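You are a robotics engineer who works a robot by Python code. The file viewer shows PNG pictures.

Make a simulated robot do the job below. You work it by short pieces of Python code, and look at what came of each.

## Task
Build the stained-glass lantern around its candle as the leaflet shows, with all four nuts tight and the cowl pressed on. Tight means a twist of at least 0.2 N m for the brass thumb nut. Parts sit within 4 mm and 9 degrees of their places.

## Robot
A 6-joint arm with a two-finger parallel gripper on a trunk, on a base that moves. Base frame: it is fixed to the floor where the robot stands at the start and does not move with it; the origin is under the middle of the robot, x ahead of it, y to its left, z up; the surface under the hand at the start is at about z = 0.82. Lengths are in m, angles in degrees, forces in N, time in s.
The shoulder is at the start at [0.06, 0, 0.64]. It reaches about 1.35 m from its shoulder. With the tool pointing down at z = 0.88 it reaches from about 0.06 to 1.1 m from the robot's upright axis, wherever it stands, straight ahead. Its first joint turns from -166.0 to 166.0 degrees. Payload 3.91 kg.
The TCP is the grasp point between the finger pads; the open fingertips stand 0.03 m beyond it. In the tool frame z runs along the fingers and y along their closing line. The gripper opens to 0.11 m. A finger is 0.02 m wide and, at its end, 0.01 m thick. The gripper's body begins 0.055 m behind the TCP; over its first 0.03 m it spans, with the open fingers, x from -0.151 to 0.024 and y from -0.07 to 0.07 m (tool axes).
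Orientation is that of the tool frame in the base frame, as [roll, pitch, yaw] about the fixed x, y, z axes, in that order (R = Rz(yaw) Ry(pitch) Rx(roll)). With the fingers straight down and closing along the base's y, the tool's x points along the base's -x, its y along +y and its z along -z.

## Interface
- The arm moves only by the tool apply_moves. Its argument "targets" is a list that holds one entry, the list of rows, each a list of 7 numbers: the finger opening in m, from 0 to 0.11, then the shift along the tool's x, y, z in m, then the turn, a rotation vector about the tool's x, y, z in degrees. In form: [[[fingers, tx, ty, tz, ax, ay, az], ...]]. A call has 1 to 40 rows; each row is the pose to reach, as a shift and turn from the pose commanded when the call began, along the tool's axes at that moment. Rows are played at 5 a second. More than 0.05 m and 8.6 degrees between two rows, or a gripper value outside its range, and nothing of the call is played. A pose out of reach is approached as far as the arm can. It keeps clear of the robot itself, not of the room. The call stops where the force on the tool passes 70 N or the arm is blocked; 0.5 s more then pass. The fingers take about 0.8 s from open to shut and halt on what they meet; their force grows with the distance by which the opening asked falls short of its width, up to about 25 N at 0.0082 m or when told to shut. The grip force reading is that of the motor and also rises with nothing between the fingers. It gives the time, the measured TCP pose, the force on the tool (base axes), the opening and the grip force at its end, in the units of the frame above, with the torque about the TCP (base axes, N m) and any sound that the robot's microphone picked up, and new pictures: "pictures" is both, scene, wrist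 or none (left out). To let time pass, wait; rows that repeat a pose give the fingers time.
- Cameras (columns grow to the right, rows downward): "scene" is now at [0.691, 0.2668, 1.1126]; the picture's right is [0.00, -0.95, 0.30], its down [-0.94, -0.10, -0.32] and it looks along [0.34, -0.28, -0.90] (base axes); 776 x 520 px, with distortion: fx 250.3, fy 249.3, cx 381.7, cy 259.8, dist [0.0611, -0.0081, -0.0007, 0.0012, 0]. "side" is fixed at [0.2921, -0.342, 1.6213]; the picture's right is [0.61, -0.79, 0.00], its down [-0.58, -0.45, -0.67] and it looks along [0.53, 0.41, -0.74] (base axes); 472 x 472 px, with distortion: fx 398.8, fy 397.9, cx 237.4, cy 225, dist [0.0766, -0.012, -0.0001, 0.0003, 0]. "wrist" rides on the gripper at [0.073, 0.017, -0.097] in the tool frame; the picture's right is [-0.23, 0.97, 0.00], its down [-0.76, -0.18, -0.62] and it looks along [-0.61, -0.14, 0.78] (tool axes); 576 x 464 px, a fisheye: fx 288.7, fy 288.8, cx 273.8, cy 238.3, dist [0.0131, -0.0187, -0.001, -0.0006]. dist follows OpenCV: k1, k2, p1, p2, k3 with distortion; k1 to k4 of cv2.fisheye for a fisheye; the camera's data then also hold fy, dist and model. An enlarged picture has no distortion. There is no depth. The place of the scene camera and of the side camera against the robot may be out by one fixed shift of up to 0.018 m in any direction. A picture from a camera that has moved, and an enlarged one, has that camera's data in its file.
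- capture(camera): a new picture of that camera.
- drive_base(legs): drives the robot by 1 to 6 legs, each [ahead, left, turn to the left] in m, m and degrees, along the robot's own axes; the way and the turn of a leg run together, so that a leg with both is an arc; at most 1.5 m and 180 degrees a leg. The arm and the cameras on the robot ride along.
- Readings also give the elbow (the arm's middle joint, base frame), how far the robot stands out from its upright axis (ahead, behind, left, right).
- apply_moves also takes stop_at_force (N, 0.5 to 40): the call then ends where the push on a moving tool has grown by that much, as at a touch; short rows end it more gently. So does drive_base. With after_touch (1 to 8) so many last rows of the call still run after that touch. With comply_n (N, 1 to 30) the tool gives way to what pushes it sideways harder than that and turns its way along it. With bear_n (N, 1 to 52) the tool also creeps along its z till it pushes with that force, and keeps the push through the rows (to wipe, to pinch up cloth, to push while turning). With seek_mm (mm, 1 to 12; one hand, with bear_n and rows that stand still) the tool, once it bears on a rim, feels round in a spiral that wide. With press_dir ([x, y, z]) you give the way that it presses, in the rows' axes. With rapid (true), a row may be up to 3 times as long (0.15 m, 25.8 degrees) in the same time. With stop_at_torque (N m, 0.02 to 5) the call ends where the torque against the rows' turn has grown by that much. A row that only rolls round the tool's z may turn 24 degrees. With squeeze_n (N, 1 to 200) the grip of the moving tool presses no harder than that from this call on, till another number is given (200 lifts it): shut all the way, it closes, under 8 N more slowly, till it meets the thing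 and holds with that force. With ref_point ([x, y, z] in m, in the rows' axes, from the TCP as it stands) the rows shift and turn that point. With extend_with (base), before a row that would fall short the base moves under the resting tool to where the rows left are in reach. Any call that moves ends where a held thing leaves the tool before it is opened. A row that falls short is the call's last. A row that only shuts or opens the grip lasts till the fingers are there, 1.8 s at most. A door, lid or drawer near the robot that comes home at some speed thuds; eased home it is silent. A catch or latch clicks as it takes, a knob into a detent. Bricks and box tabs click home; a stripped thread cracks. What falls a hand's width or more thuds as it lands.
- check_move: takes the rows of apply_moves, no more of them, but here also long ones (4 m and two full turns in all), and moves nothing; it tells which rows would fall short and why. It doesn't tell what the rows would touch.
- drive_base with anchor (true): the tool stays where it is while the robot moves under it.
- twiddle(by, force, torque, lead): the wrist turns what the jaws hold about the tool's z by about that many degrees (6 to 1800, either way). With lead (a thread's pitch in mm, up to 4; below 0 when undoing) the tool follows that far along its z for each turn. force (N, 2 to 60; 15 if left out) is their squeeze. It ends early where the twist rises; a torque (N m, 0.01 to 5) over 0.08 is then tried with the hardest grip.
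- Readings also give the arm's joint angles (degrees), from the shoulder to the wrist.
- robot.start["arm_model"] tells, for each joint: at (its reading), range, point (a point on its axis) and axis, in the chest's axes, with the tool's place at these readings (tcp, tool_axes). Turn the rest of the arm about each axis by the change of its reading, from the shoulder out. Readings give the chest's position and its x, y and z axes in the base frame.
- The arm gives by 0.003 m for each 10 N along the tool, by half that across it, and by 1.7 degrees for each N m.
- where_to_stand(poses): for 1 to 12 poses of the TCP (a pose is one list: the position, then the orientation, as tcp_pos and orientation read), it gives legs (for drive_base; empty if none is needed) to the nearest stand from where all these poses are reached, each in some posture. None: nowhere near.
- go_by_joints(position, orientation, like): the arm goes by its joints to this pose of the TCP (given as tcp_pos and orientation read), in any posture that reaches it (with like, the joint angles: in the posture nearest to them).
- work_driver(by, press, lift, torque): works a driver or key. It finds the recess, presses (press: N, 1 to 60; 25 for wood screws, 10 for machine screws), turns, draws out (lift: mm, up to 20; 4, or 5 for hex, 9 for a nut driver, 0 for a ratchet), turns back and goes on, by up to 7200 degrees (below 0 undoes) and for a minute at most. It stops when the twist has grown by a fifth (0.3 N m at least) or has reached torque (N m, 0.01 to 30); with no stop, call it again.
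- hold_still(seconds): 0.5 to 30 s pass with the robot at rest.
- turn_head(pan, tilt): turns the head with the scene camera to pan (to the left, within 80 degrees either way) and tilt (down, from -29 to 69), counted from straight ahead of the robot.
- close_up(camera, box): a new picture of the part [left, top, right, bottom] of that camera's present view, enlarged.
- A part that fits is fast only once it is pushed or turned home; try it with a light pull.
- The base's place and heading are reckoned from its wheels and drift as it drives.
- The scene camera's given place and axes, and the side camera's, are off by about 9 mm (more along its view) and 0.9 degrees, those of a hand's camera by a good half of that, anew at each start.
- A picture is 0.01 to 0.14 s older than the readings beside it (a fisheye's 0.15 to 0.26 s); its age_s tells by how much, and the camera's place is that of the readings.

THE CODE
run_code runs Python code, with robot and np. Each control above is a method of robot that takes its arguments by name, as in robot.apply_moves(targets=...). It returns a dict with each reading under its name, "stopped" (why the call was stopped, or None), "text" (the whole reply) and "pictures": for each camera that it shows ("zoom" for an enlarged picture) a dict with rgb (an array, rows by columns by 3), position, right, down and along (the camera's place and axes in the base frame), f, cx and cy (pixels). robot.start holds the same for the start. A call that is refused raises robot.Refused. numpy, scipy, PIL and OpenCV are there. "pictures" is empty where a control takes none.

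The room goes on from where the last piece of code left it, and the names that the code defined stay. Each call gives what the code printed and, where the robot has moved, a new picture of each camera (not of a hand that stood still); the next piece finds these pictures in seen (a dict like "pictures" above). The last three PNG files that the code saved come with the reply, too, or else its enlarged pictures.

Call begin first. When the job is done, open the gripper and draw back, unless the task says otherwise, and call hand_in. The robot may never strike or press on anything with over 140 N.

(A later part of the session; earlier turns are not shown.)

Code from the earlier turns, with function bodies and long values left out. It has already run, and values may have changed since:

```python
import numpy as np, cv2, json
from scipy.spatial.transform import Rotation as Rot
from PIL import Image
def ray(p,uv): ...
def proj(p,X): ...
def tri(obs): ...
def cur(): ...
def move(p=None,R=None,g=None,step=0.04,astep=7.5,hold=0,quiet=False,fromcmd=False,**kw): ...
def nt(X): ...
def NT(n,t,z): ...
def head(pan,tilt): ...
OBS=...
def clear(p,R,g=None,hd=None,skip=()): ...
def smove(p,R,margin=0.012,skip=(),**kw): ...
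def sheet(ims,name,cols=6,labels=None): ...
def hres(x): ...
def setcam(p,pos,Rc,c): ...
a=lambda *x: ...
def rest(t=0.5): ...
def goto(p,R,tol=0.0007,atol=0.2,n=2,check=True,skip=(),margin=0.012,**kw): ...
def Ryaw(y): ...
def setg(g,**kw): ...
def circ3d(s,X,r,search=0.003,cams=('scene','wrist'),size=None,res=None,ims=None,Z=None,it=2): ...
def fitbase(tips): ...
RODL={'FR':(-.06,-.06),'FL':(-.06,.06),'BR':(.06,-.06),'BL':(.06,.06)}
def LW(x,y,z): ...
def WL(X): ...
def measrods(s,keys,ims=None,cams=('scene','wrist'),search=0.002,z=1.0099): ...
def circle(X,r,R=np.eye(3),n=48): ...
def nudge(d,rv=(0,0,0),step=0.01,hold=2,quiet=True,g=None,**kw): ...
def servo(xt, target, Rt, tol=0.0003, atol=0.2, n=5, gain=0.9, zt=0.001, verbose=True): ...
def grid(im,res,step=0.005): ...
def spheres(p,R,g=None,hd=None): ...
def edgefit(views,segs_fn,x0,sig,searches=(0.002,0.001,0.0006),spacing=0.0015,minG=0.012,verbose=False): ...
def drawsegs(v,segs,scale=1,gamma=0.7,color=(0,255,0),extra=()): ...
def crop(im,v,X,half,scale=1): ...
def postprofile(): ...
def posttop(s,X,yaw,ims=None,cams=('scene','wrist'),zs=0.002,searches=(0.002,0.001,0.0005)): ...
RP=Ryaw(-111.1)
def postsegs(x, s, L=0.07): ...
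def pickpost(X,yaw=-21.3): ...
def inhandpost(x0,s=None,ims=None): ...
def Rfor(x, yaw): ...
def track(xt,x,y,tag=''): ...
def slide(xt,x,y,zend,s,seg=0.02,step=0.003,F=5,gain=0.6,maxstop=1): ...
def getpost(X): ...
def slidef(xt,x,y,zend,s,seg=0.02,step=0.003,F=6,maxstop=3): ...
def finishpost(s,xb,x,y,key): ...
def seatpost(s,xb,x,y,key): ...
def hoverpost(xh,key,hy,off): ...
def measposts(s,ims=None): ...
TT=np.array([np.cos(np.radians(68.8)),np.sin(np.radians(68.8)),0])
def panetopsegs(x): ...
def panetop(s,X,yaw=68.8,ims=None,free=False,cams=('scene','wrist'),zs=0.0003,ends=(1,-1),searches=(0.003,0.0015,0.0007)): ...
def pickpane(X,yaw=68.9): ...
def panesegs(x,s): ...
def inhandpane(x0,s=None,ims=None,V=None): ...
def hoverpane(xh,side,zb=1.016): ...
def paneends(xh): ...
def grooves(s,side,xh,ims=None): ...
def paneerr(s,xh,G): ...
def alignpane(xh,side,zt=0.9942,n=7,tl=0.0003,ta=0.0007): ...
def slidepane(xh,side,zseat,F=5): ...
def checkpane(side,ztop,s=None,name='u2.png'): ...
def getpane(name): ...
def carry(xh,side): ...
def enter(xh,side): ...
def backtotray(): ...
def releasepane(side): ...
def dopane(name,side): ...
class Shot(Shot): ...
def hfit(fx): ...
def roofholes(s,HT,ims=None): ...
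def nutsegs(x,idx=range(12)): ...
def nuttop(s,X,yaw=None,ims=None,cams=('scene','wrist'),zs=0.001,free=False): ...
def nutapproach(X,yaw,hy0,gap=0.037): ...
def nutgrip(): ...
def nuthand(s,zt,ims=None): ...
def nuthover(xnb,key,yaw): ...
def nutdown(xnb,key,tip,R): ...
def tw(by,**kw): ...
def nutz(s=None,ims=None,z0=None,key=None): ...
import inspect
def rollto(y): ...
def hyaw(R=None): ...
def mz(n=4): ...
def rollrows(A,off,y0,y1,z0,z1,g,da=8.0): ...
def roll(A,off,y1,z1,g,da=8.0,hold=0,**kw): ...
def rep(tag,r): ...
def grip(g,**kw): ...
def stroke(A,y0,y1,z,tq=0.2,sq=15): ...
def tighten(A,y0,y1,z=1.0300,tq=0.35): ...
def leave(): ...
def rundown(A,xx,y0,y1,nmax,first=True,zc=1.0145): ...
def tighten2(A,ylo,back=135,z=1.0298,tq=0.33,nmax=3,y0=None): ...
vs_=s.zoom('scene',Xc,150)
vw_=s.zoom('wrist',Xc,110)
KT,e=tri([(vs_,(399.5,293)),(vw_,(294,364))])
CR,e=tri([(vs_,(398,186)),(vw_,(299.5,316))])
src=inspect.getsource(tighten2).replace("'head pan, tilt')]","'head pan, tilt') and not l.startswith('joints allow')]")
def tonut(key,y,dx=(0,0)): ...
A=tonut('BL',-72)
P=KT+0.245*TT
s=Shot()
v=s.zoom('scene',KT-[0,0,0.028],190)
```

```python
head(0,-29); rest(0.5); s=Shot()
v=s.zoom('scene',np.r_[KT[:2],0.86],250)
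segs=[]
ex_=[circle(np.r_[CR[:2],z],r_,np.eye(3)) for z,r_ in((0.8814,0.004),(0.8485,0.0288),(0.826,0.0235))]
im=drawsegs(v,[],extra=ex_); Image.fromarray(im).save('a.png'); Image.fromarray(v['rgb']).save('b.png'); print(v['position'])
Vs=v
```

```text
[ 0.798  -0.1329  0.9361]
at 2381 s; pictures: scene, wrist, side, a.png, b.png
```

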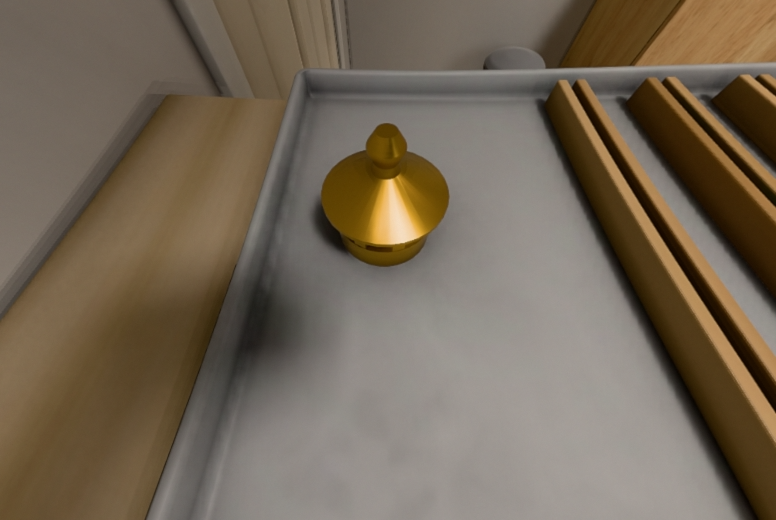

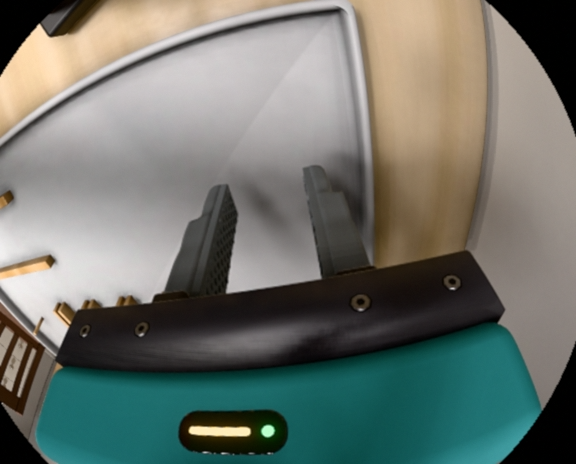

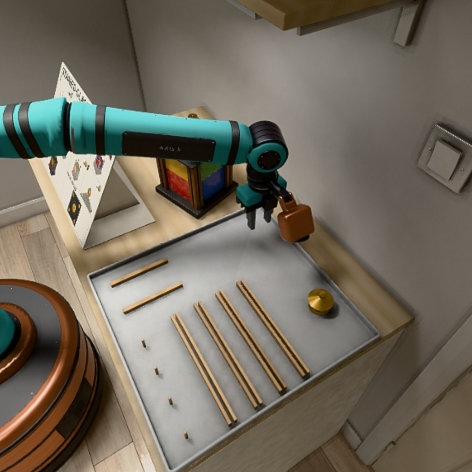

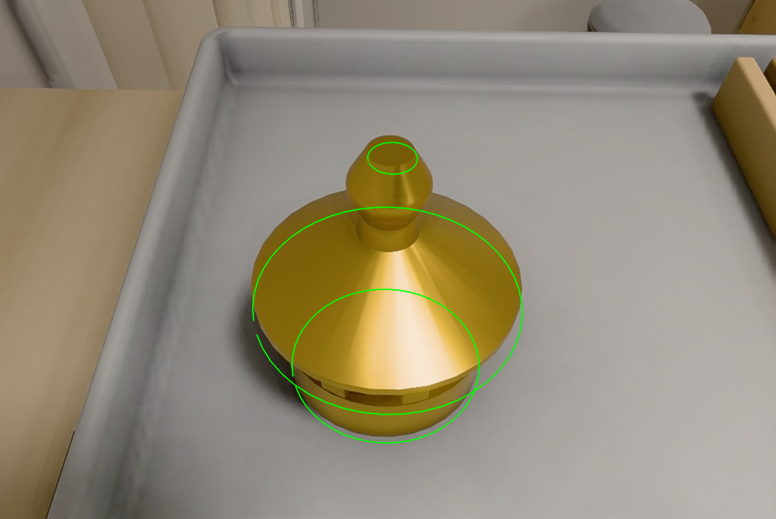

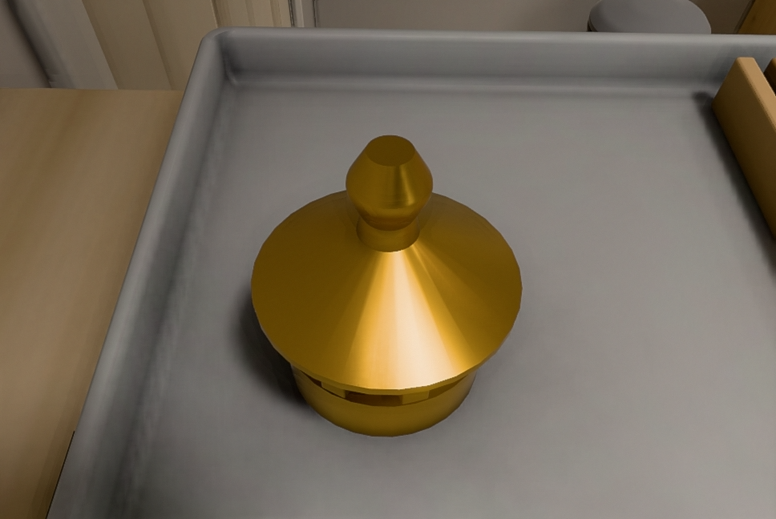

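```python
KT2,e=tri([(vs_,(399.5,293)),(vw_,(294,364)),(Vs,(390,150.5))]); print(KT2,e)
def arc(c,r,a0=0,a1=360,n=24,R=np.eye(3),cams=None):
    a=np.radians(np.linspace(a0,a1,n+1)); P=[np.array(c)+R@[r*np.cos(t),r*np.sin(t),0] for t in a]
    return [(P[i],P[i+1],cams) for i in range(n)]
fn=lambda x: arc(x[:3],x[3],n=32)
x,e,M,r_=edgefit([vs_,vw_,Vs],fn,np.r_[KT2[:2],0.853,0.028],[.003,.003,.004,.002],(0.002,0.001,0.0005),spacing=0.001); print(x,e*1000,len(M))
sheet([crop(drawsegs(v,fn(x)),v,x[:3],230) for v in(vs_,vw_,Vs)],'s.png'); CRIM=x
ax_=np.r_[x[:2],0]
def onaxis(v,uv):   # radius and height of a silhouette point, in the plane through the axis facing the camera
    n=np.array(v['position'])-ax_; n[2]=0; n/=np.linalg.norm(n); d=ray(v,uv); t=((ax_-v['position'])@n)/(d@n); P=v['position']+t*d; return np.linalg.norm((P-ax_)[:2]),P[2]
for nm,uv in (('knob L',(346,183)),('knob R',(433,183)),('top',(390,150.5)),('neck L',(357,232)),('neck R',(419,232))): print(nm,np.round(onaxis(Vs,uv),4))
def front(v,uv,r):
    d=ray(v,uv); o=np.array(v['position'])-ax_; a=d[:2]@d[:2]; b=2*o[:2]@d[:2]; c=o[:2]@o[:2]-r*r; t=(-b-np.sqrt(b*b-4*a*c))/(2*a); return (v['position']+t*d)[2]
for r0 in(0.022,0.0228,0.0235): print(r0,'bottom',front(Vs,(386,436),r0),'ring top',front(Vs,(386,405),r0))
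```

```text
[ 0.7677 -0.207   0.8817] [0.1273 0.3098 0.2759]
[ 0.7676 -0.2072  0.8537  0.0279] 0.12200117841949568 456
knob L [0.0077 0.8754]
knob R [0.0073 0.8759]
top [0.0003 0.8817]
neck L [0.0061 0.8649]
neck R [0.0057 0.8653]
0.022 bottom 0.8237403345882025 ring top 0.8381156248943378
0.0228 bottom 0.8252837079711888 ring top 0.8394607057805763
0.0235 bottom 0.8266340276156642 ring top 0.8406376018520522
at 2381 s; pictures: s.png
```

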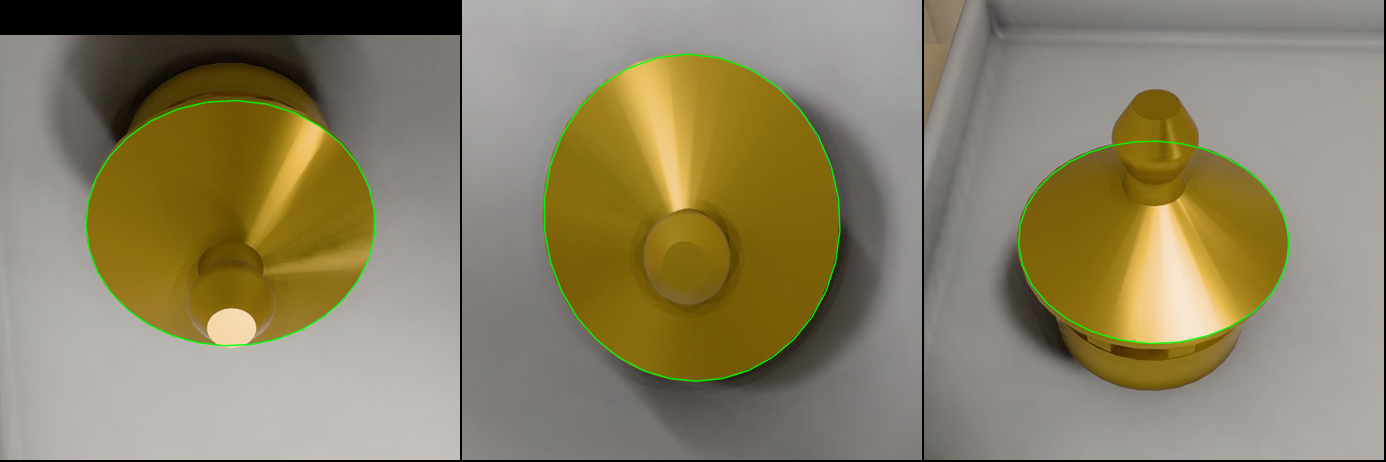

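```python
p,R=cur(); smove([p[0],p[1],0.97],R,quiet=True); head(0,10)
goto(np.r_[CRIM[:2],0.95],RP,g=0.078,n=1)
s=Shot()
def cowlfit(s,X,ims=None,cams=('scene','wrist'),skipf=False):
    V=[v for v in (s.zoom(c,X,sz) for c,sz in(('scene',250),('wrist',150)) if c in cams) if v is not None]
    fn=lambda x: arc(x[:3],0.028,n=32)
    x,e,M,r_=edgefit(V,fn,X,[.003,.003,.002],(0.002,0.001,0.0005),spacing=0.001)
    if ims is not None: ims+=[crop(drawsegs(v,fn(x)),v,x[:3],250) for v in V]
    print('cowl rim',x,e*1000,len(M)); return x
ims=[]; xc=cowlfit(s,CRIM[:3],ims); sheet(ims,'s.png')
```

```text
t 2386.4 p [0.7676, -0.2067, 0.9505] o [-179.9, 0.1, 69.1] F [0.5, 0.3, -0.3] M [-0.02, 0.02, 0.02] gap 0.0779 gf 0.0   {'mean force': [0.13, 0.18, -0.61]}
cowl rim [ 0.7676 -0.2069  0.8535] 0.08386395176849583 297
at 2387 s; pictures: scene, wrist, side, s.png
```

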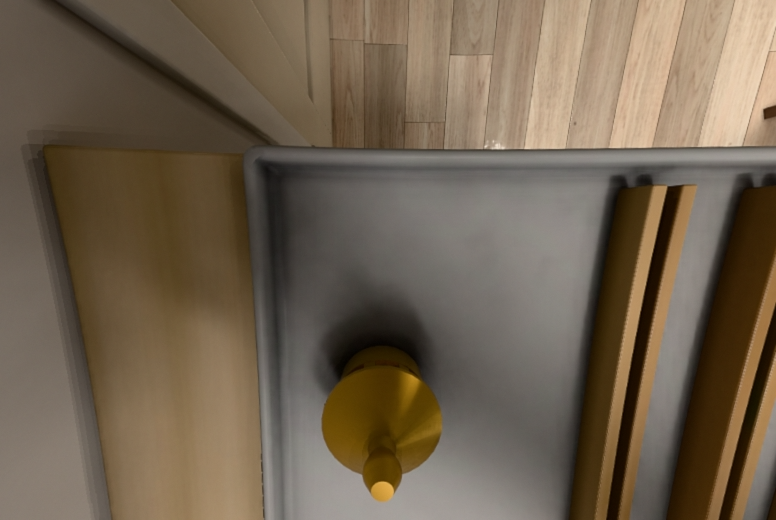

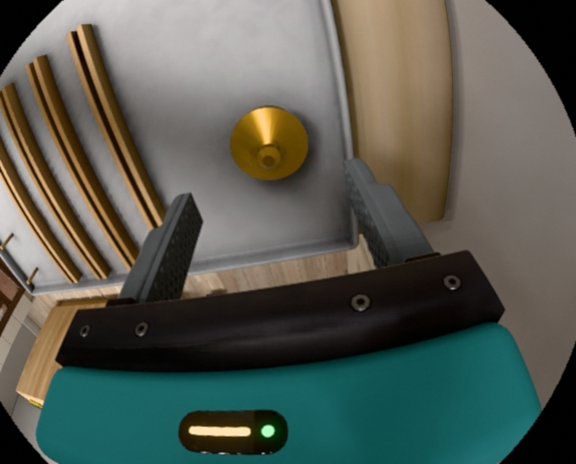

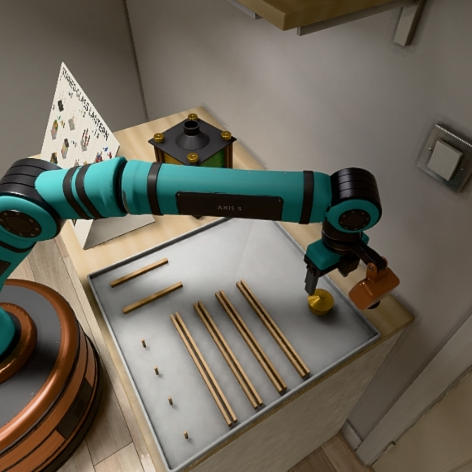

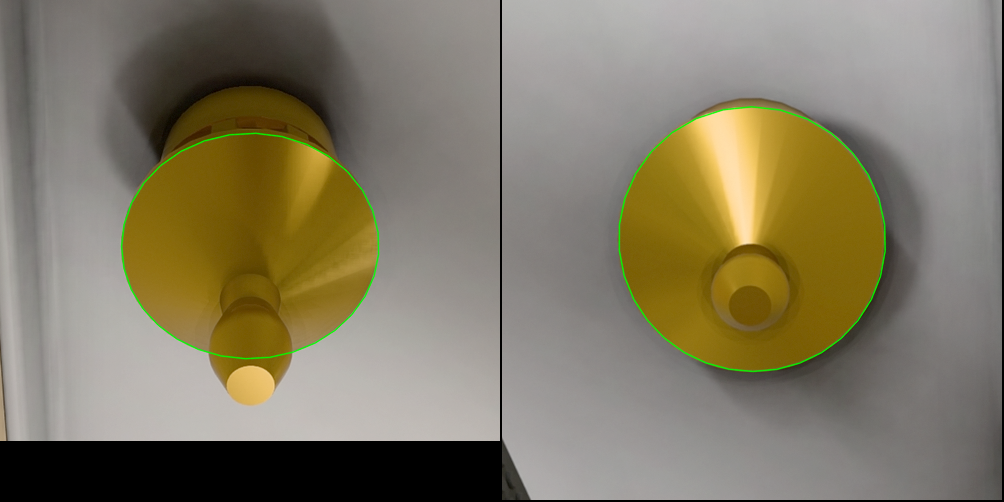

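```python
setg(0.072)
r=move(np.r_[xc[:2],0.877],RP,step=0.005,stop_at_force=3,hold=1); assert not r['stopped']
s=servo([0,0,0],np.r_[xc[:2],0.8735],RP,tol=0.0004,atol=0.2,n=6,gain=0.65,zt=0.001)
ims=[]; xc2=cowlfit(s,xc,ims,cams=('wrist',)); sheet(ims,'s.png'); print(s.tool(xc2)*1000)
```

```text
t 2387.9 p [0.7676, -0.2084, 0.9499] o [-179.8, 0.0, 69.1] F [-0.7, 0.5, -0.6] M [-0.02, -0.01, 0.0] gap 0.0714 gf 0.0   {'mean force': [-0.06, 0.33, -0.05]}
t 2391.4 p [0.7692, -0.2074, 0.877] o [179.6, 0.0, 69.2] F [0.1, 1.1, 0.0] M [0.0, -0.01, -0.01] gap 0.0714 gf 0.1   {}
  servo [-0.93 -0.16 -3.2 ] [ 0.09  0.27 -0.25]
  servo [ 0.9   0.44 -0.5 ] [-0.05  0.23  0.27]
  servo [-0.79 -0.21  0.09] [-0.3  -0.3  -0.29]
  servo [-0.52 -0.63 -0.17] [ 0.26 -0.01  0.28]
  servo [ 0.27  0.07 -0.39] [ 0.21 -0.1  -0.28]
  servo [ 0.4   0.36 -0.46] [-0.32  0.07  0.19]
  servo [ 0.27 -0.13 -0.76] [ 0.07 -0.14  0.25]
cowl rim [ 0.7674 -0.2064  0.8536] 0.07395032882876416 159
[ 0.4258 -0.0242 20.6705]
at 2400 s; pictures: scene, wrist, side, s.png
```

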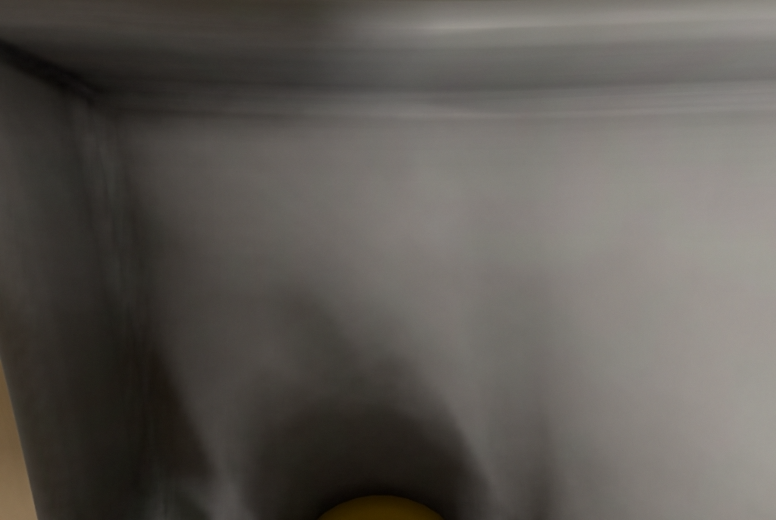

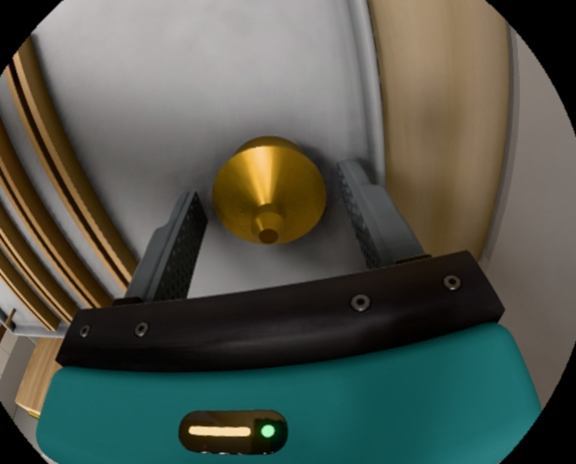

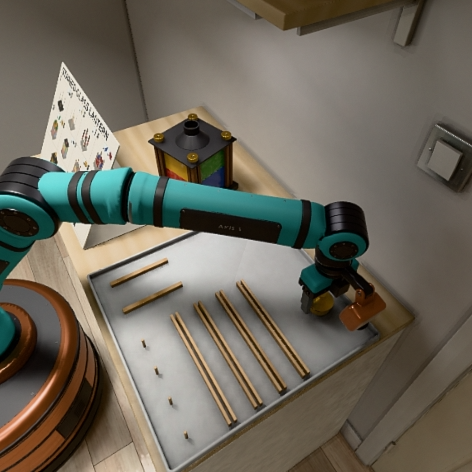

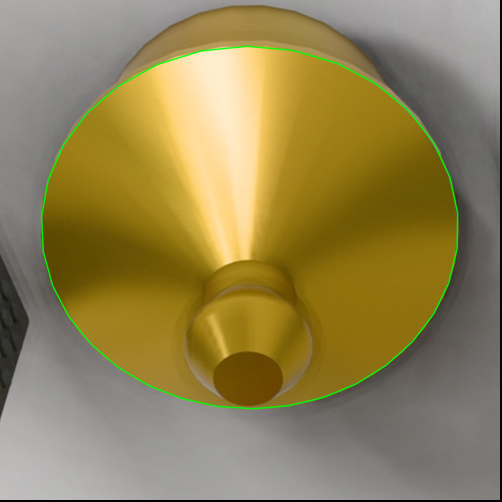

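```python
head(0,22); rest(0.5); s=Shot()
def cowlsegs(s,x,d):
    # x: rim centre in tool axes, tilt about tool x,y (deg); d: knob height, knob r, sleeve depth, sleeve r
    Q=s.R@Rot.from_rotvec(np.radians([x[3],x[4],0])).as_matrix(); c=s.world(x[:3]); z=Q[:,2]
    S=arc(c,0.028,-65,65,10,Q,('wrist',))+arc(c,0.028,115,165,4,Q)+arc(c,0.028,195,245,4,Q)+arc(c,0.028,165,195,3,Q,('scene',))
    S+=arc(c-z*d[0],d[1],0,360,12,Q,('wrist',))
    S+=arc(c+z*d[2],d[3],-22,52,8,Q,('wrist',))+arc(c+z*d[2],d[3],130,215,8,Q,('scene',))
    return S
def cowlviews(s): return [s.zoom('wrist',s.world([0,0,0.02]),150),s.zoom('scene',s.world([-0.02,0,0.042]),250)]
V=cowlviews(s); t0_=np.degrees(Rot.from_matrix(s.R.T@Ryaw(hyaw())).as_rotvec()); print(t0_)
x0_=np.r_[s.tool(np.r_[0.7675,-0.2068,0.8536]),t0_[:2],0.028,0.004,0.0277,0.023]
x,e,M,r_=edgefit(V,lambda x:cowlsegs(s,x[:5],x[5:]),x0_,[.001,.001,.0003,.02,.02,.001,.0003,.001,.001],(0.0015,0.0008,0.0004),spacing=0.0008); print(x,e*1000,len(M))
CD=x[5:]; XC0=x[:5]
sheet([drawsegs(v,cowlsegs(s,x[:5],CD)) for v in V],'s.png')
```

```text
[-0.1007  0.0936  0.061 ]
[ 0.0006  0.      0.0205 -0.1018  0.0935  0.0281  0.004   0.0282  0.0234] 0.06463377431445079 278
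at 2402 s; pictures: scene, wrist, side, s.png
```

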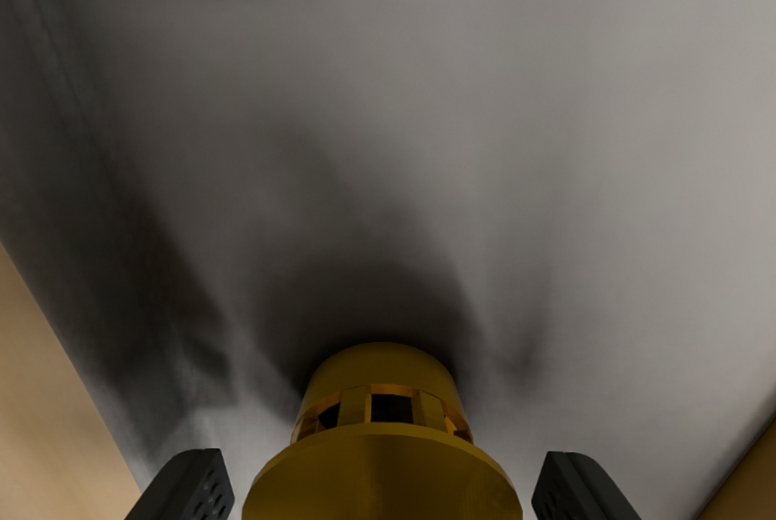

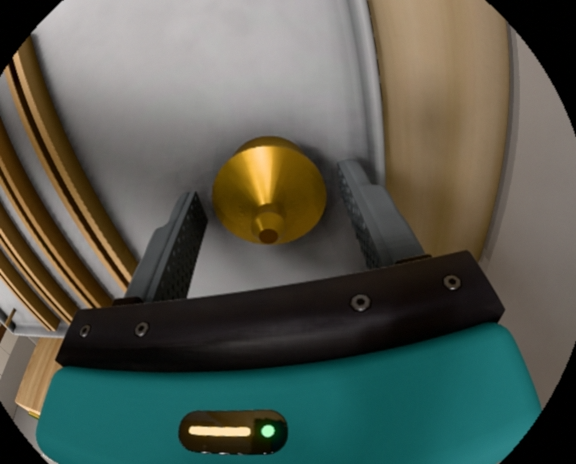

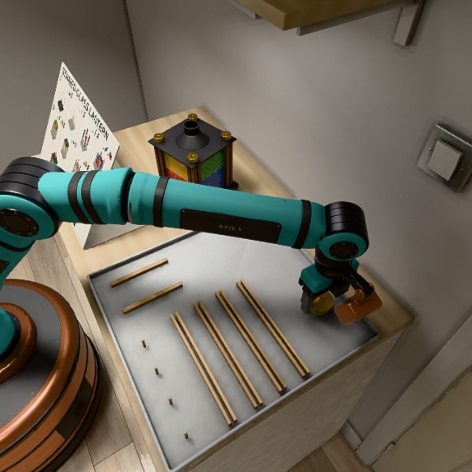

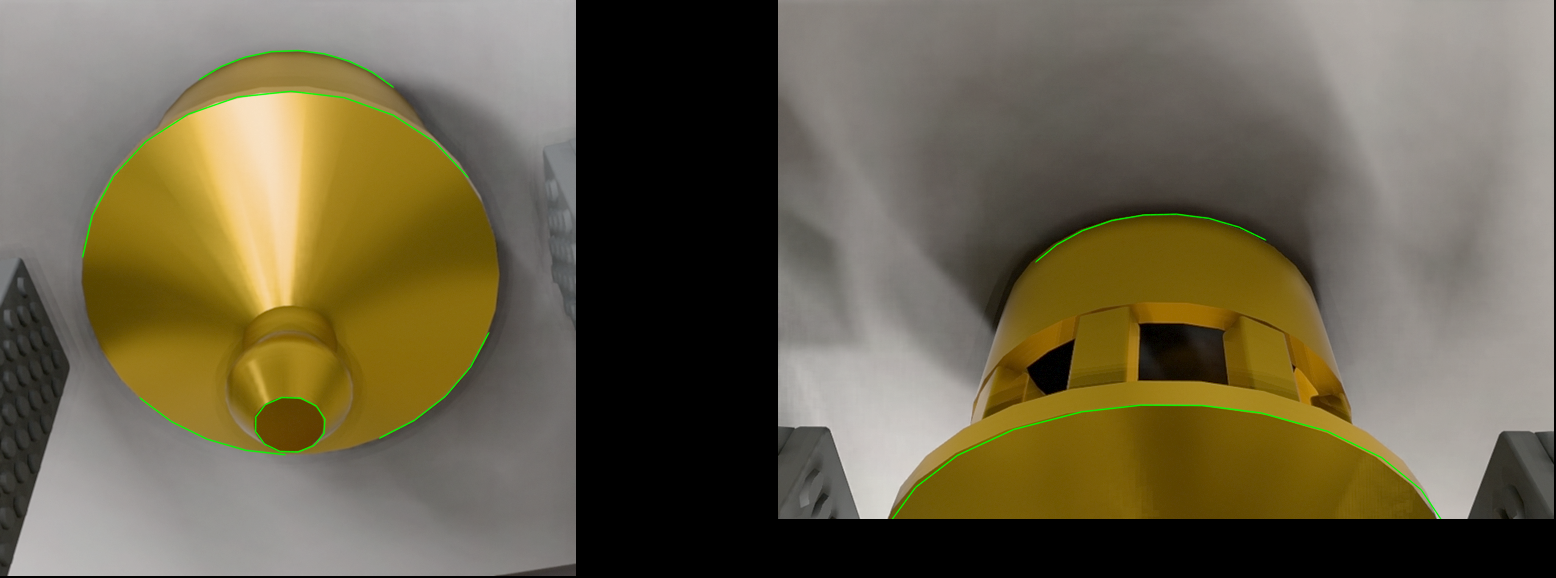

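```python
def cowlhand(s,x0,ims=None):
    V=cowlviews(s)
    x,e,M,r_=edgefit(V,lambda x:cowlsegs(s,x,CD),x0,[.002,.001,.002,2,4],(0.002,0.001,0.0005),spacing=0.0008)
    if ims is not None: ims+=[drawsegs(v,cowlsegs(s,x,CD)) for v in V]
    b=x[:3]+Rot.from_rotvec(np.radians([x[3],x[4],0])).as_matrix()[:,2]*CD[2]
    print('cowl in hand',(x[:3]*1000).round(2),'tilt',x[3:].round(2),'bottom',(b*1000).round(2),'e %.2f'%(e*1000),len(M)); return x,b
r=setg(0.0,squeeze_n=15); assert 0.05<r['finger_gap']<0.06
r=setg(0.0,squeeze_n=200)
s=Shot(); xh,b=cowlhand(s,XC0)
r=nudge([0,0,0.03],step=0.005,stop_at_force=6,quiet=False)
s=Shot(); ims=[]; xh,xcb=cowlhand(s,xh,ims); sheet(ims,'s.png'); print(rest(2)['mean force'])
```

```text
t 2403.2 p [0.7676, -0.2066, 0.8746] o [-179.9, 0.1, 68.7] F [0.3, 0.4, -1.0] M [0.0, 0.01, -0.02] gap 0.0545 gf 13.4   {'mean force': [0.26, -0.04, -0.04]}
t 2403.9 p [0.7674, -0.2064, 0.8747] o [179.7, -0.1, 68.8] F [0.1, -0.8, -0.2] M [0.03, -0.01, -0.03] gap 0.0541 gf 24.4   {'mean force': [0.12, -0.01, 0.19]}
cowl in hand [ 0.44 -0.33 20.56] tilt [-0.1   0.02] bottom [ 0.44 -0.28 48.77] e 0.06 285
t 2406.2 p [0.7682, -0.2066, 0.9032] o [179.7, -0.1, 68.8] F [0.4, -0.5, -0.2] M [0.02, 0.0, 0.01] gap 0.0541 gf 24.2   {'mean force': [0.57, -0.37, -0.43]}
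cowl in hand [ 0.45 -0.37 20.56] tilt [0.02 0.07] bottom [ 0.49 -0.38 48.77] e 0.08 285
[0.03, -0.1, -0.8]
at 2409 s; pictures: scene, wrist, side, s.png
```

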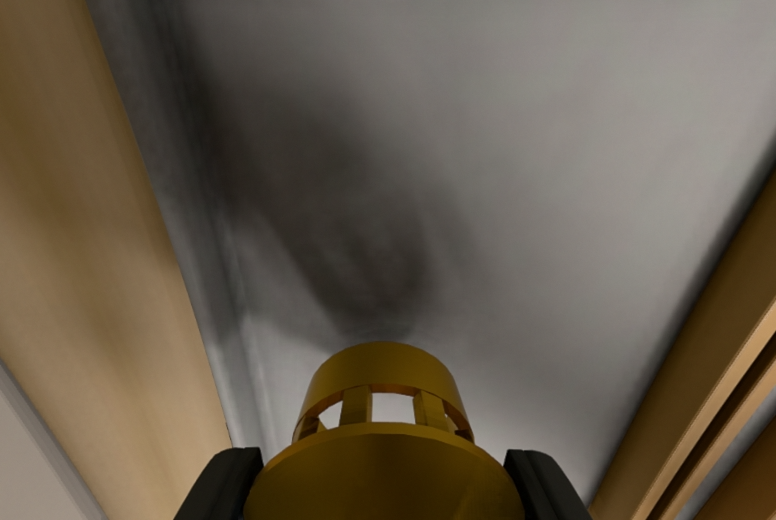

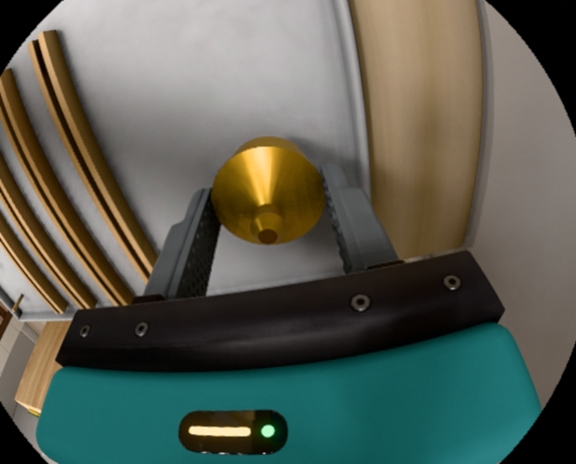

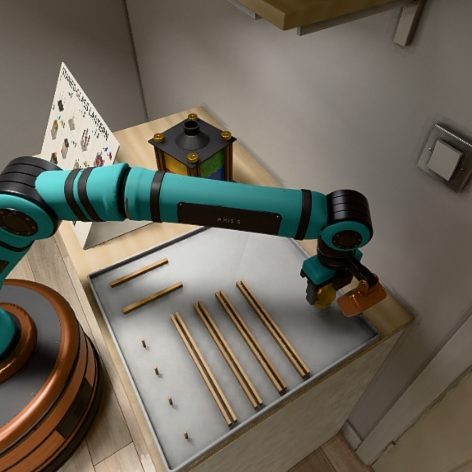

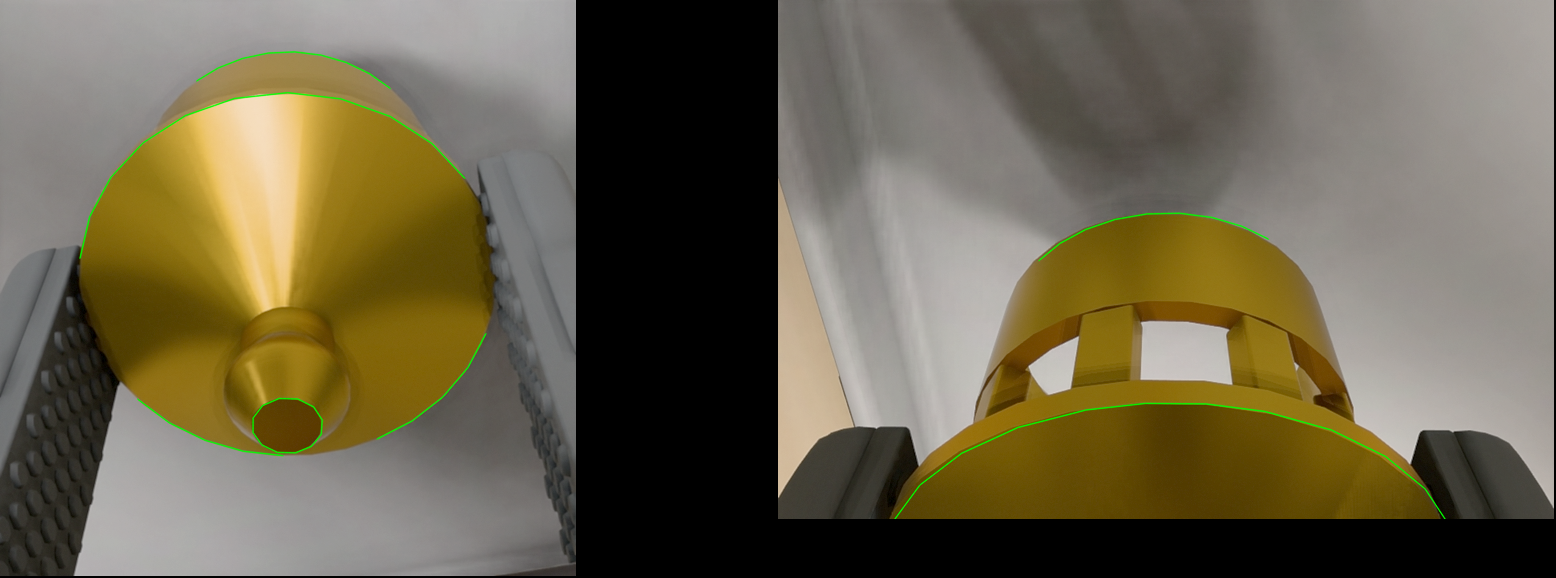

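```python
OBS.pop('cowl',None)
p,R0=cur()
smove([p[0],p[1],0.96],RP,quiet=True)
smove(NT(0.70,0.20,1.03),RP,quiet=True)
smove(NT(0.70,0.36,1.108),RP,quiet=True)
Cn=LW(0,0,1.041); xt_=RP[:,0]
goto(np.r_[(Cn-0.05*xt_)[:2],1.108],RP,n=1,step=0.03)
s1=Shot(); v1=s1.zoom('wrist',Cn,130)
goto(np.r_[(Cn+0.035*xt_)[:2],1.108],RP,n=1,step=0.02)
s2=Shot(); v2=s2.zoom('scene',Cn,220)
fn=lambda x: arc(x[:3],x[3],n=32)+arc(x[:3],x[4],n=32)
x,e,M,r_=edgefit([v1,v2],fn,np.r_[Cn,0.0198,0.0173],[.002,.002,.002,.0005,.0005],(0.0012,0.0008,0.0004),spacing=0.001); print(WL(x[:3])*1000,x[3:],e*1000,len(M))
COL=x; sheet([drawsegs(v,fn(x)) for v in(v1,v2)],'s.png')
```

```text
t 2415.9 p [0.8731, 0.2135, 1.107] o [179.7, 0.0, 68.9] F [-1.5, -1.0, -0.7] M [0.03, -0.02, 0.01] gap 0.0541 gf 24.4   {'mean force': [0.09, -0.08, -0.79]}
t 2419.2 p [0.9014, 0.2937, 1.1084] o [-179.7, 0.0, 69.1] F [-0.3, -1.5, 0.5] M [0.0, 0.04, 0.02] gap 0.0541 gf 24.4   {'mean force': [0.07, 0.64, -0.9]}
[  -0.1147    0.0435 1040.9207] [0.019  0.0179] 0.14225781638557952 237
at 2420 s; pictures: scene, wrist, side, s.png
```

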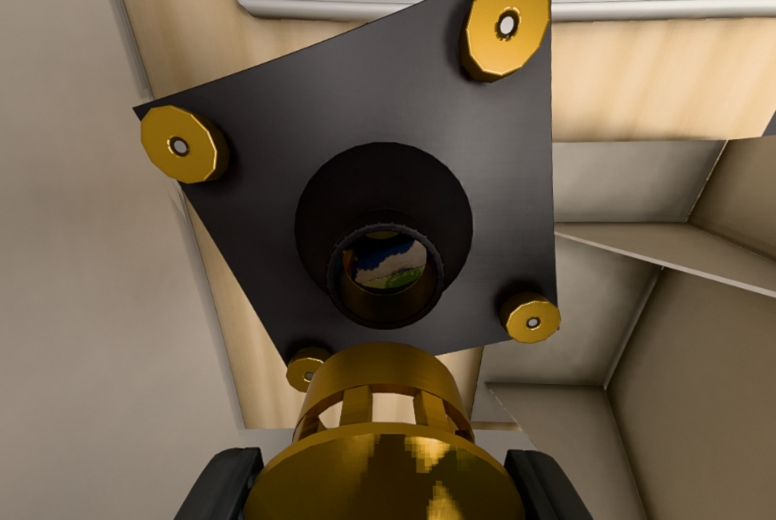

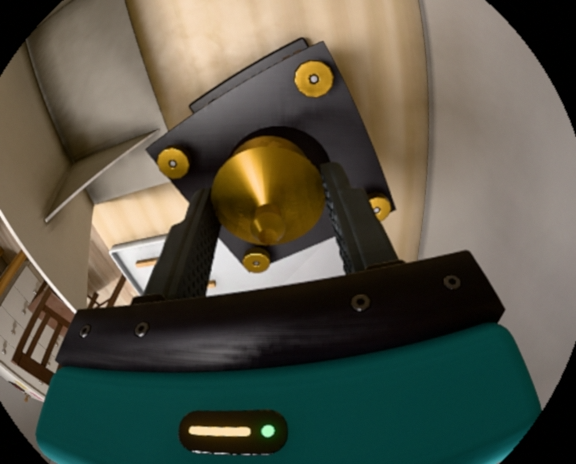

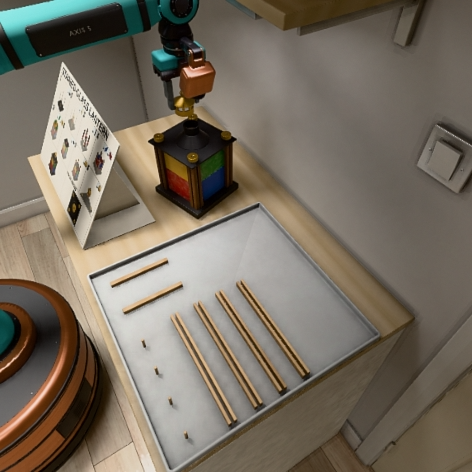

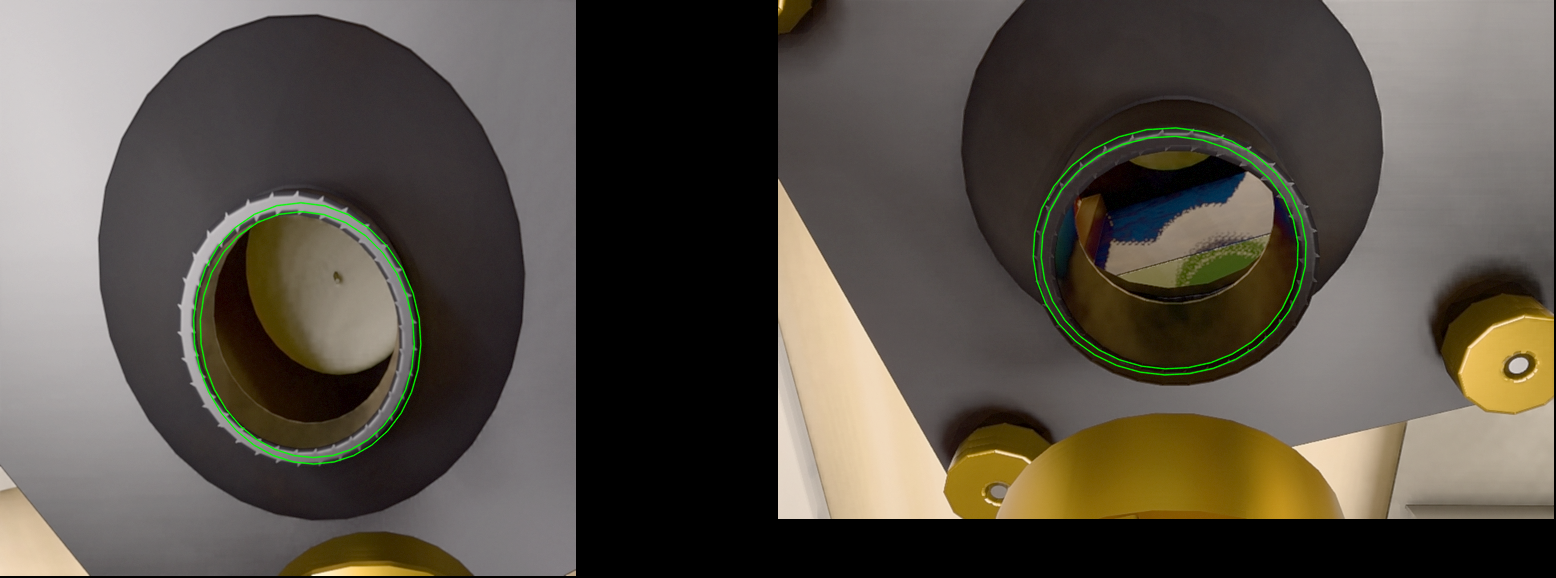

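```python
best=[]
for dx in(-0.0015,-0.00075,0,0.00075):
  for dy in(-0.00075,0,0.00075,0.0015):
    x0_=np.r_[LW(dx,dy,1.041),0.020,0.0171]
    x,e,M,r_=edgefit([v1,v2],fn,x0_,[.002,.002,.001,.0001,.0001],(0.0008,0.0004),spacing=0.001)
    best.append((np.sum(np.abs(r_)<0.00015),x))
best.sort(key=lambda a:-a[0])
for n_,x in best[:5]: print(n_,WL(x[:3])*1000,x[3:])
COL=best[0][1]; sheet([drawsegs(v,fn(COL)) for v in(v1,v2)],'s.png')
```

```text
226 [  -0.8356    1.3601 1041.3611] [0.0197 0.0172]
203 [  -1.191     1.0669 1041.3361] [0.0197 0.0171]
190 [  -0.616     1.4331 1041.1645] [0.0198 0.0172]
185 [  -0.8047    1.1737 1041.3336] [0.0199 0.0171]
176 [  -1.312     1.2806 1041.3861] [0.0196 0.0172]
at 2420 s; pictures: s.png
```

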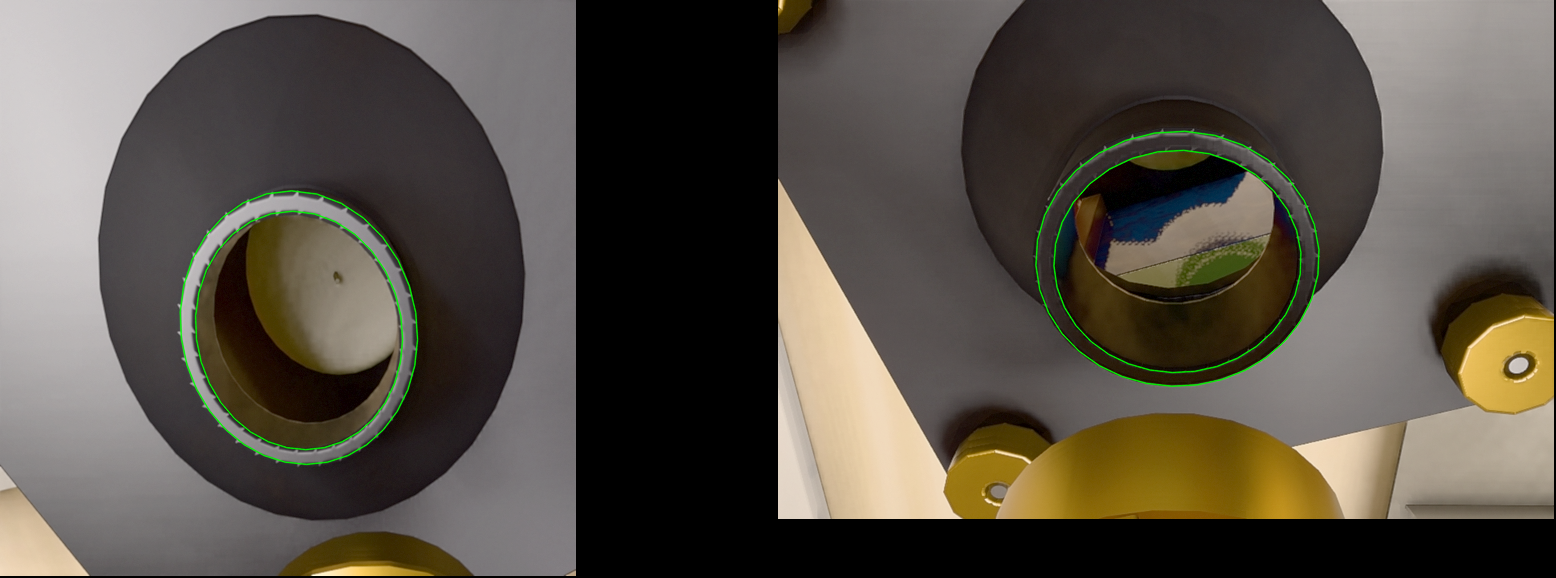

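```python
s=Shot(); xh,xcb=cowlhand(s,xh)
cx_,cy_=-0.0009,0.0013
r=move(LW(cx_,cy_,1.056)-RP@xcb,RP,step=0.01,hold=1)
s=Shot(); r=nudge(LW(cx_,cy_,1.046)-s.world(xcb),step=0.003,stop_at_force=3,quiet=False)
s=servo(xcb,LW(cx_,cy_,1.0435),RP,tol=0.00035,atol=0.25,n=8,gain=0.6,zt=0.001)
s,b=track(xcb,cx_,cy_)
```

```text
cowl in hand [ 0.5  -0.34 20.54] tilt [0.31 0.15] bottom [ 0.57 -0.49 48.74] e 0.08 278
t 2421.6 p [0.8883, 0.2619, 1.1035] o [-179.7, 0.0, 69.1] F [0.4, -0.6, -1.1] M [-0.01, -0.01, 0.01] gap 0.0541 gf 23.7   {}
t 2423.5 p [0.8899, 0.2618, 1.0949] o [-179.7, 0.0, 69.1] F [-0.4, 0.1, -0.4] M [0.02, -0.03, -0.01] gap 0.0541 gf 24.4   {'mean force': [-0.2, 0.76, -0.42]}
  servo [-0.55 -0.02 -2.41] [-0.14 -0.26 -0.21]
  servo [-1.02 -0.66 -1.43] [-0.01  0.15  0.3 ]
  servo [-0.32 -0.29 -0.21] [-0.05  0.13 -0.19]
  servo [-0.31  1.04 -0.75] [-0.06  0.1  -0.21]
  servo [ 0.33 -0.21 -0.27] [-0.05  0.1  -0.25]
  servo [0.35 0.03 0.3 ] [-0.08  0.06  0.29]
  servo [ 0.25 -0.7   0.73] [-0.07  0.05  0.31]
  servo [0.61 0.07 0.12] [ 0.33 -0.16 -0.22]
  servo [0.61 0.07 0.12] [ 0.33 -0.16 -0.22]
 part at (-0.60, -0.16) z 1.0434 o [-179.97    0.37   69.12] F [-0.34, 0.16, -0.68] M [0.0, 0.02, 0.0]
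at 2435 s; pictures: scene, wrist, side, 3864_zoom.png, 3865_zoom.png
```

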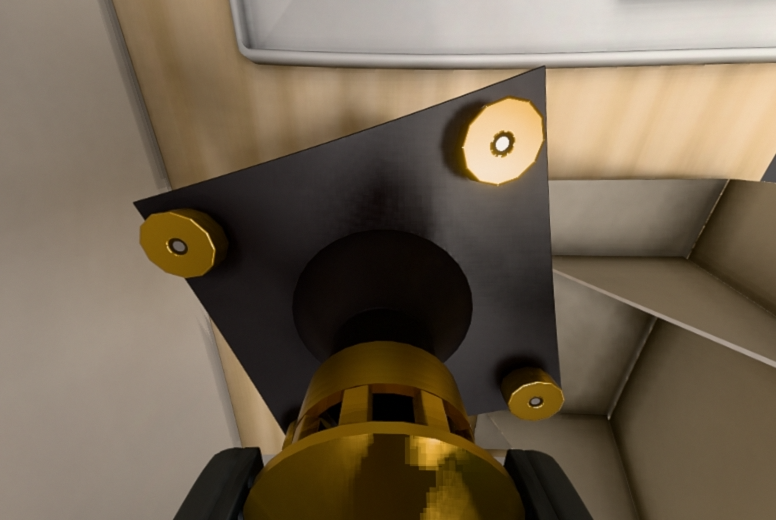

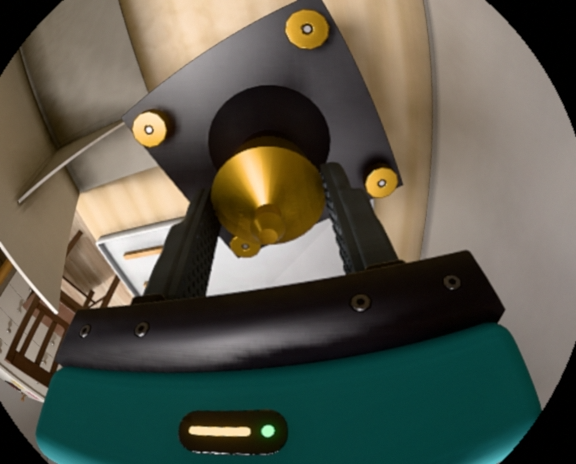

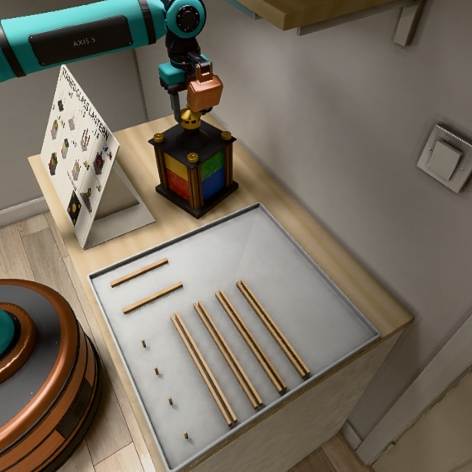

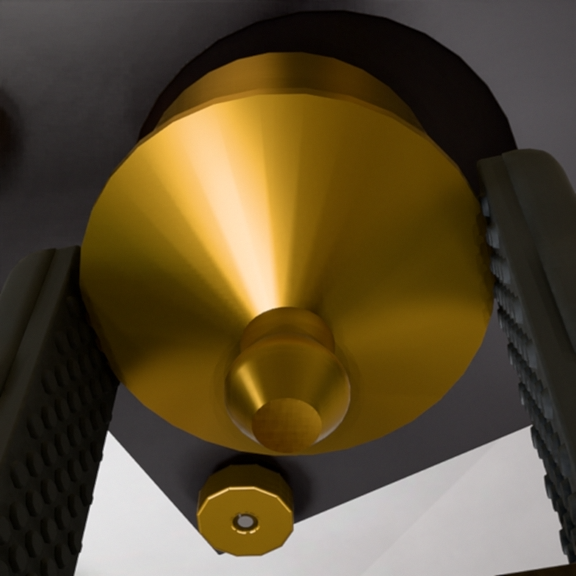

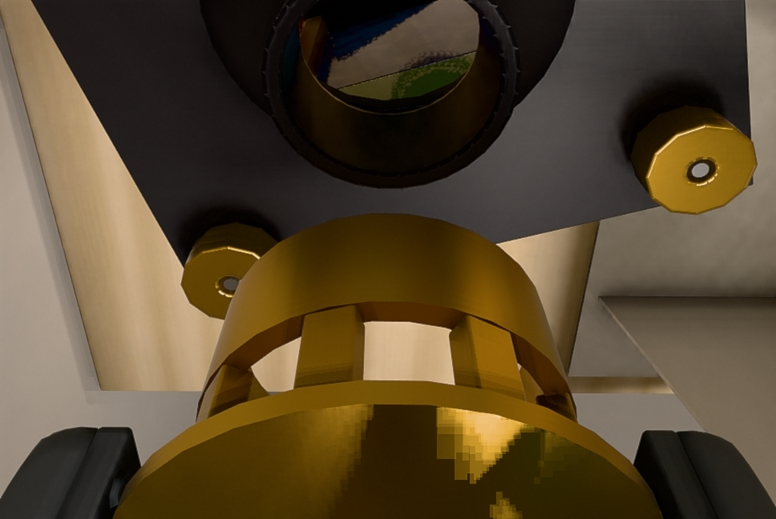

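```python
for i in range(5):
    s=Shot(); d=LW(cx_,cy_,0)-s.world(xcb); d[2]=0
    r=nudge(d*0.7+[0,0,-0.0025],step=0.0005,stop_at_force=3.5); rep('down',r); s,b=track(xcb,cx_,cy_)
    if r['stopped'] or r['wrist_force'][2]>3: break
s=Shot(); xh,xcb2=cowlhand(s,xh)
```

```text
down yaw -110.9 at [  -0.1    0.3 1090.2] F [0.1, -0.6, -1.2] M [-0.01, 0.01, -0.03] gap 0.0541  []
 part at (0.27, -0.18) z 1.0416 o [-179.92   -0.15   69.14] F [0.55, -0.26, -0.66] M [0.02, -0.01, -0.01]
  down yaw -110.9 at [  -0.7   -0.7 1088.5] F [-0.8, 1.3, 0.4] M [0.07, 0.07, -0.01] gap 0.0541  []
 part at (-0.12, -0.64) z 1.0393 o [-179.76   -0.24   69.14] F [-1.73, 1.36, 0.3] M [0.08, 0.03, 0.02]
  down yaw -110.9 at [  -0.9    0.7 1085.3] F [-1.5, -0.6, 0.1] M [-0.06, 0.08, 0.02] gap 0.0541  []
 part at (-0.06, 0.22) z 1.0370 o [-179.81   -0.04   69.12] F [-1.71, -0.92, -0.26] M [-0.06, 0.05, -0.03]
  down yaw -110.9 at [  -0.6    0.1 1081.4] F [-0.6, 0.2, -1.0] M [-0.03, 0.01, 0.03] gap 0.0541  []
 part at (0.14, 0.02) z 1.0332 o [-179.9    -0.15   69.12] F [-0.16, -0.14, -0.56] M [0.02, 0.02, 0.02]
  down yaw -110.9 at [  -0.1    0.1 1081.7] F [-0.1, -1.0, 0.1] M [-0.01, 0.04, -0.01] gap 0.0541  []
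 part at (0.13, -0.12) z 1.0320 o [-179.87   -0.16   69.09] F [-0.57, 0.06, -0.49] M [0.01, 0.04, -0.04]
cowl in hand [ 0.46 -0.37 20.58] tilt [ 0.22 -0.09] bottom [ 0.41 -0.48 48.79] e 0.08 286
at 2450 s; pictures: scene, wrist, side, 3948_zoom.png, 3949_zoom.png
```

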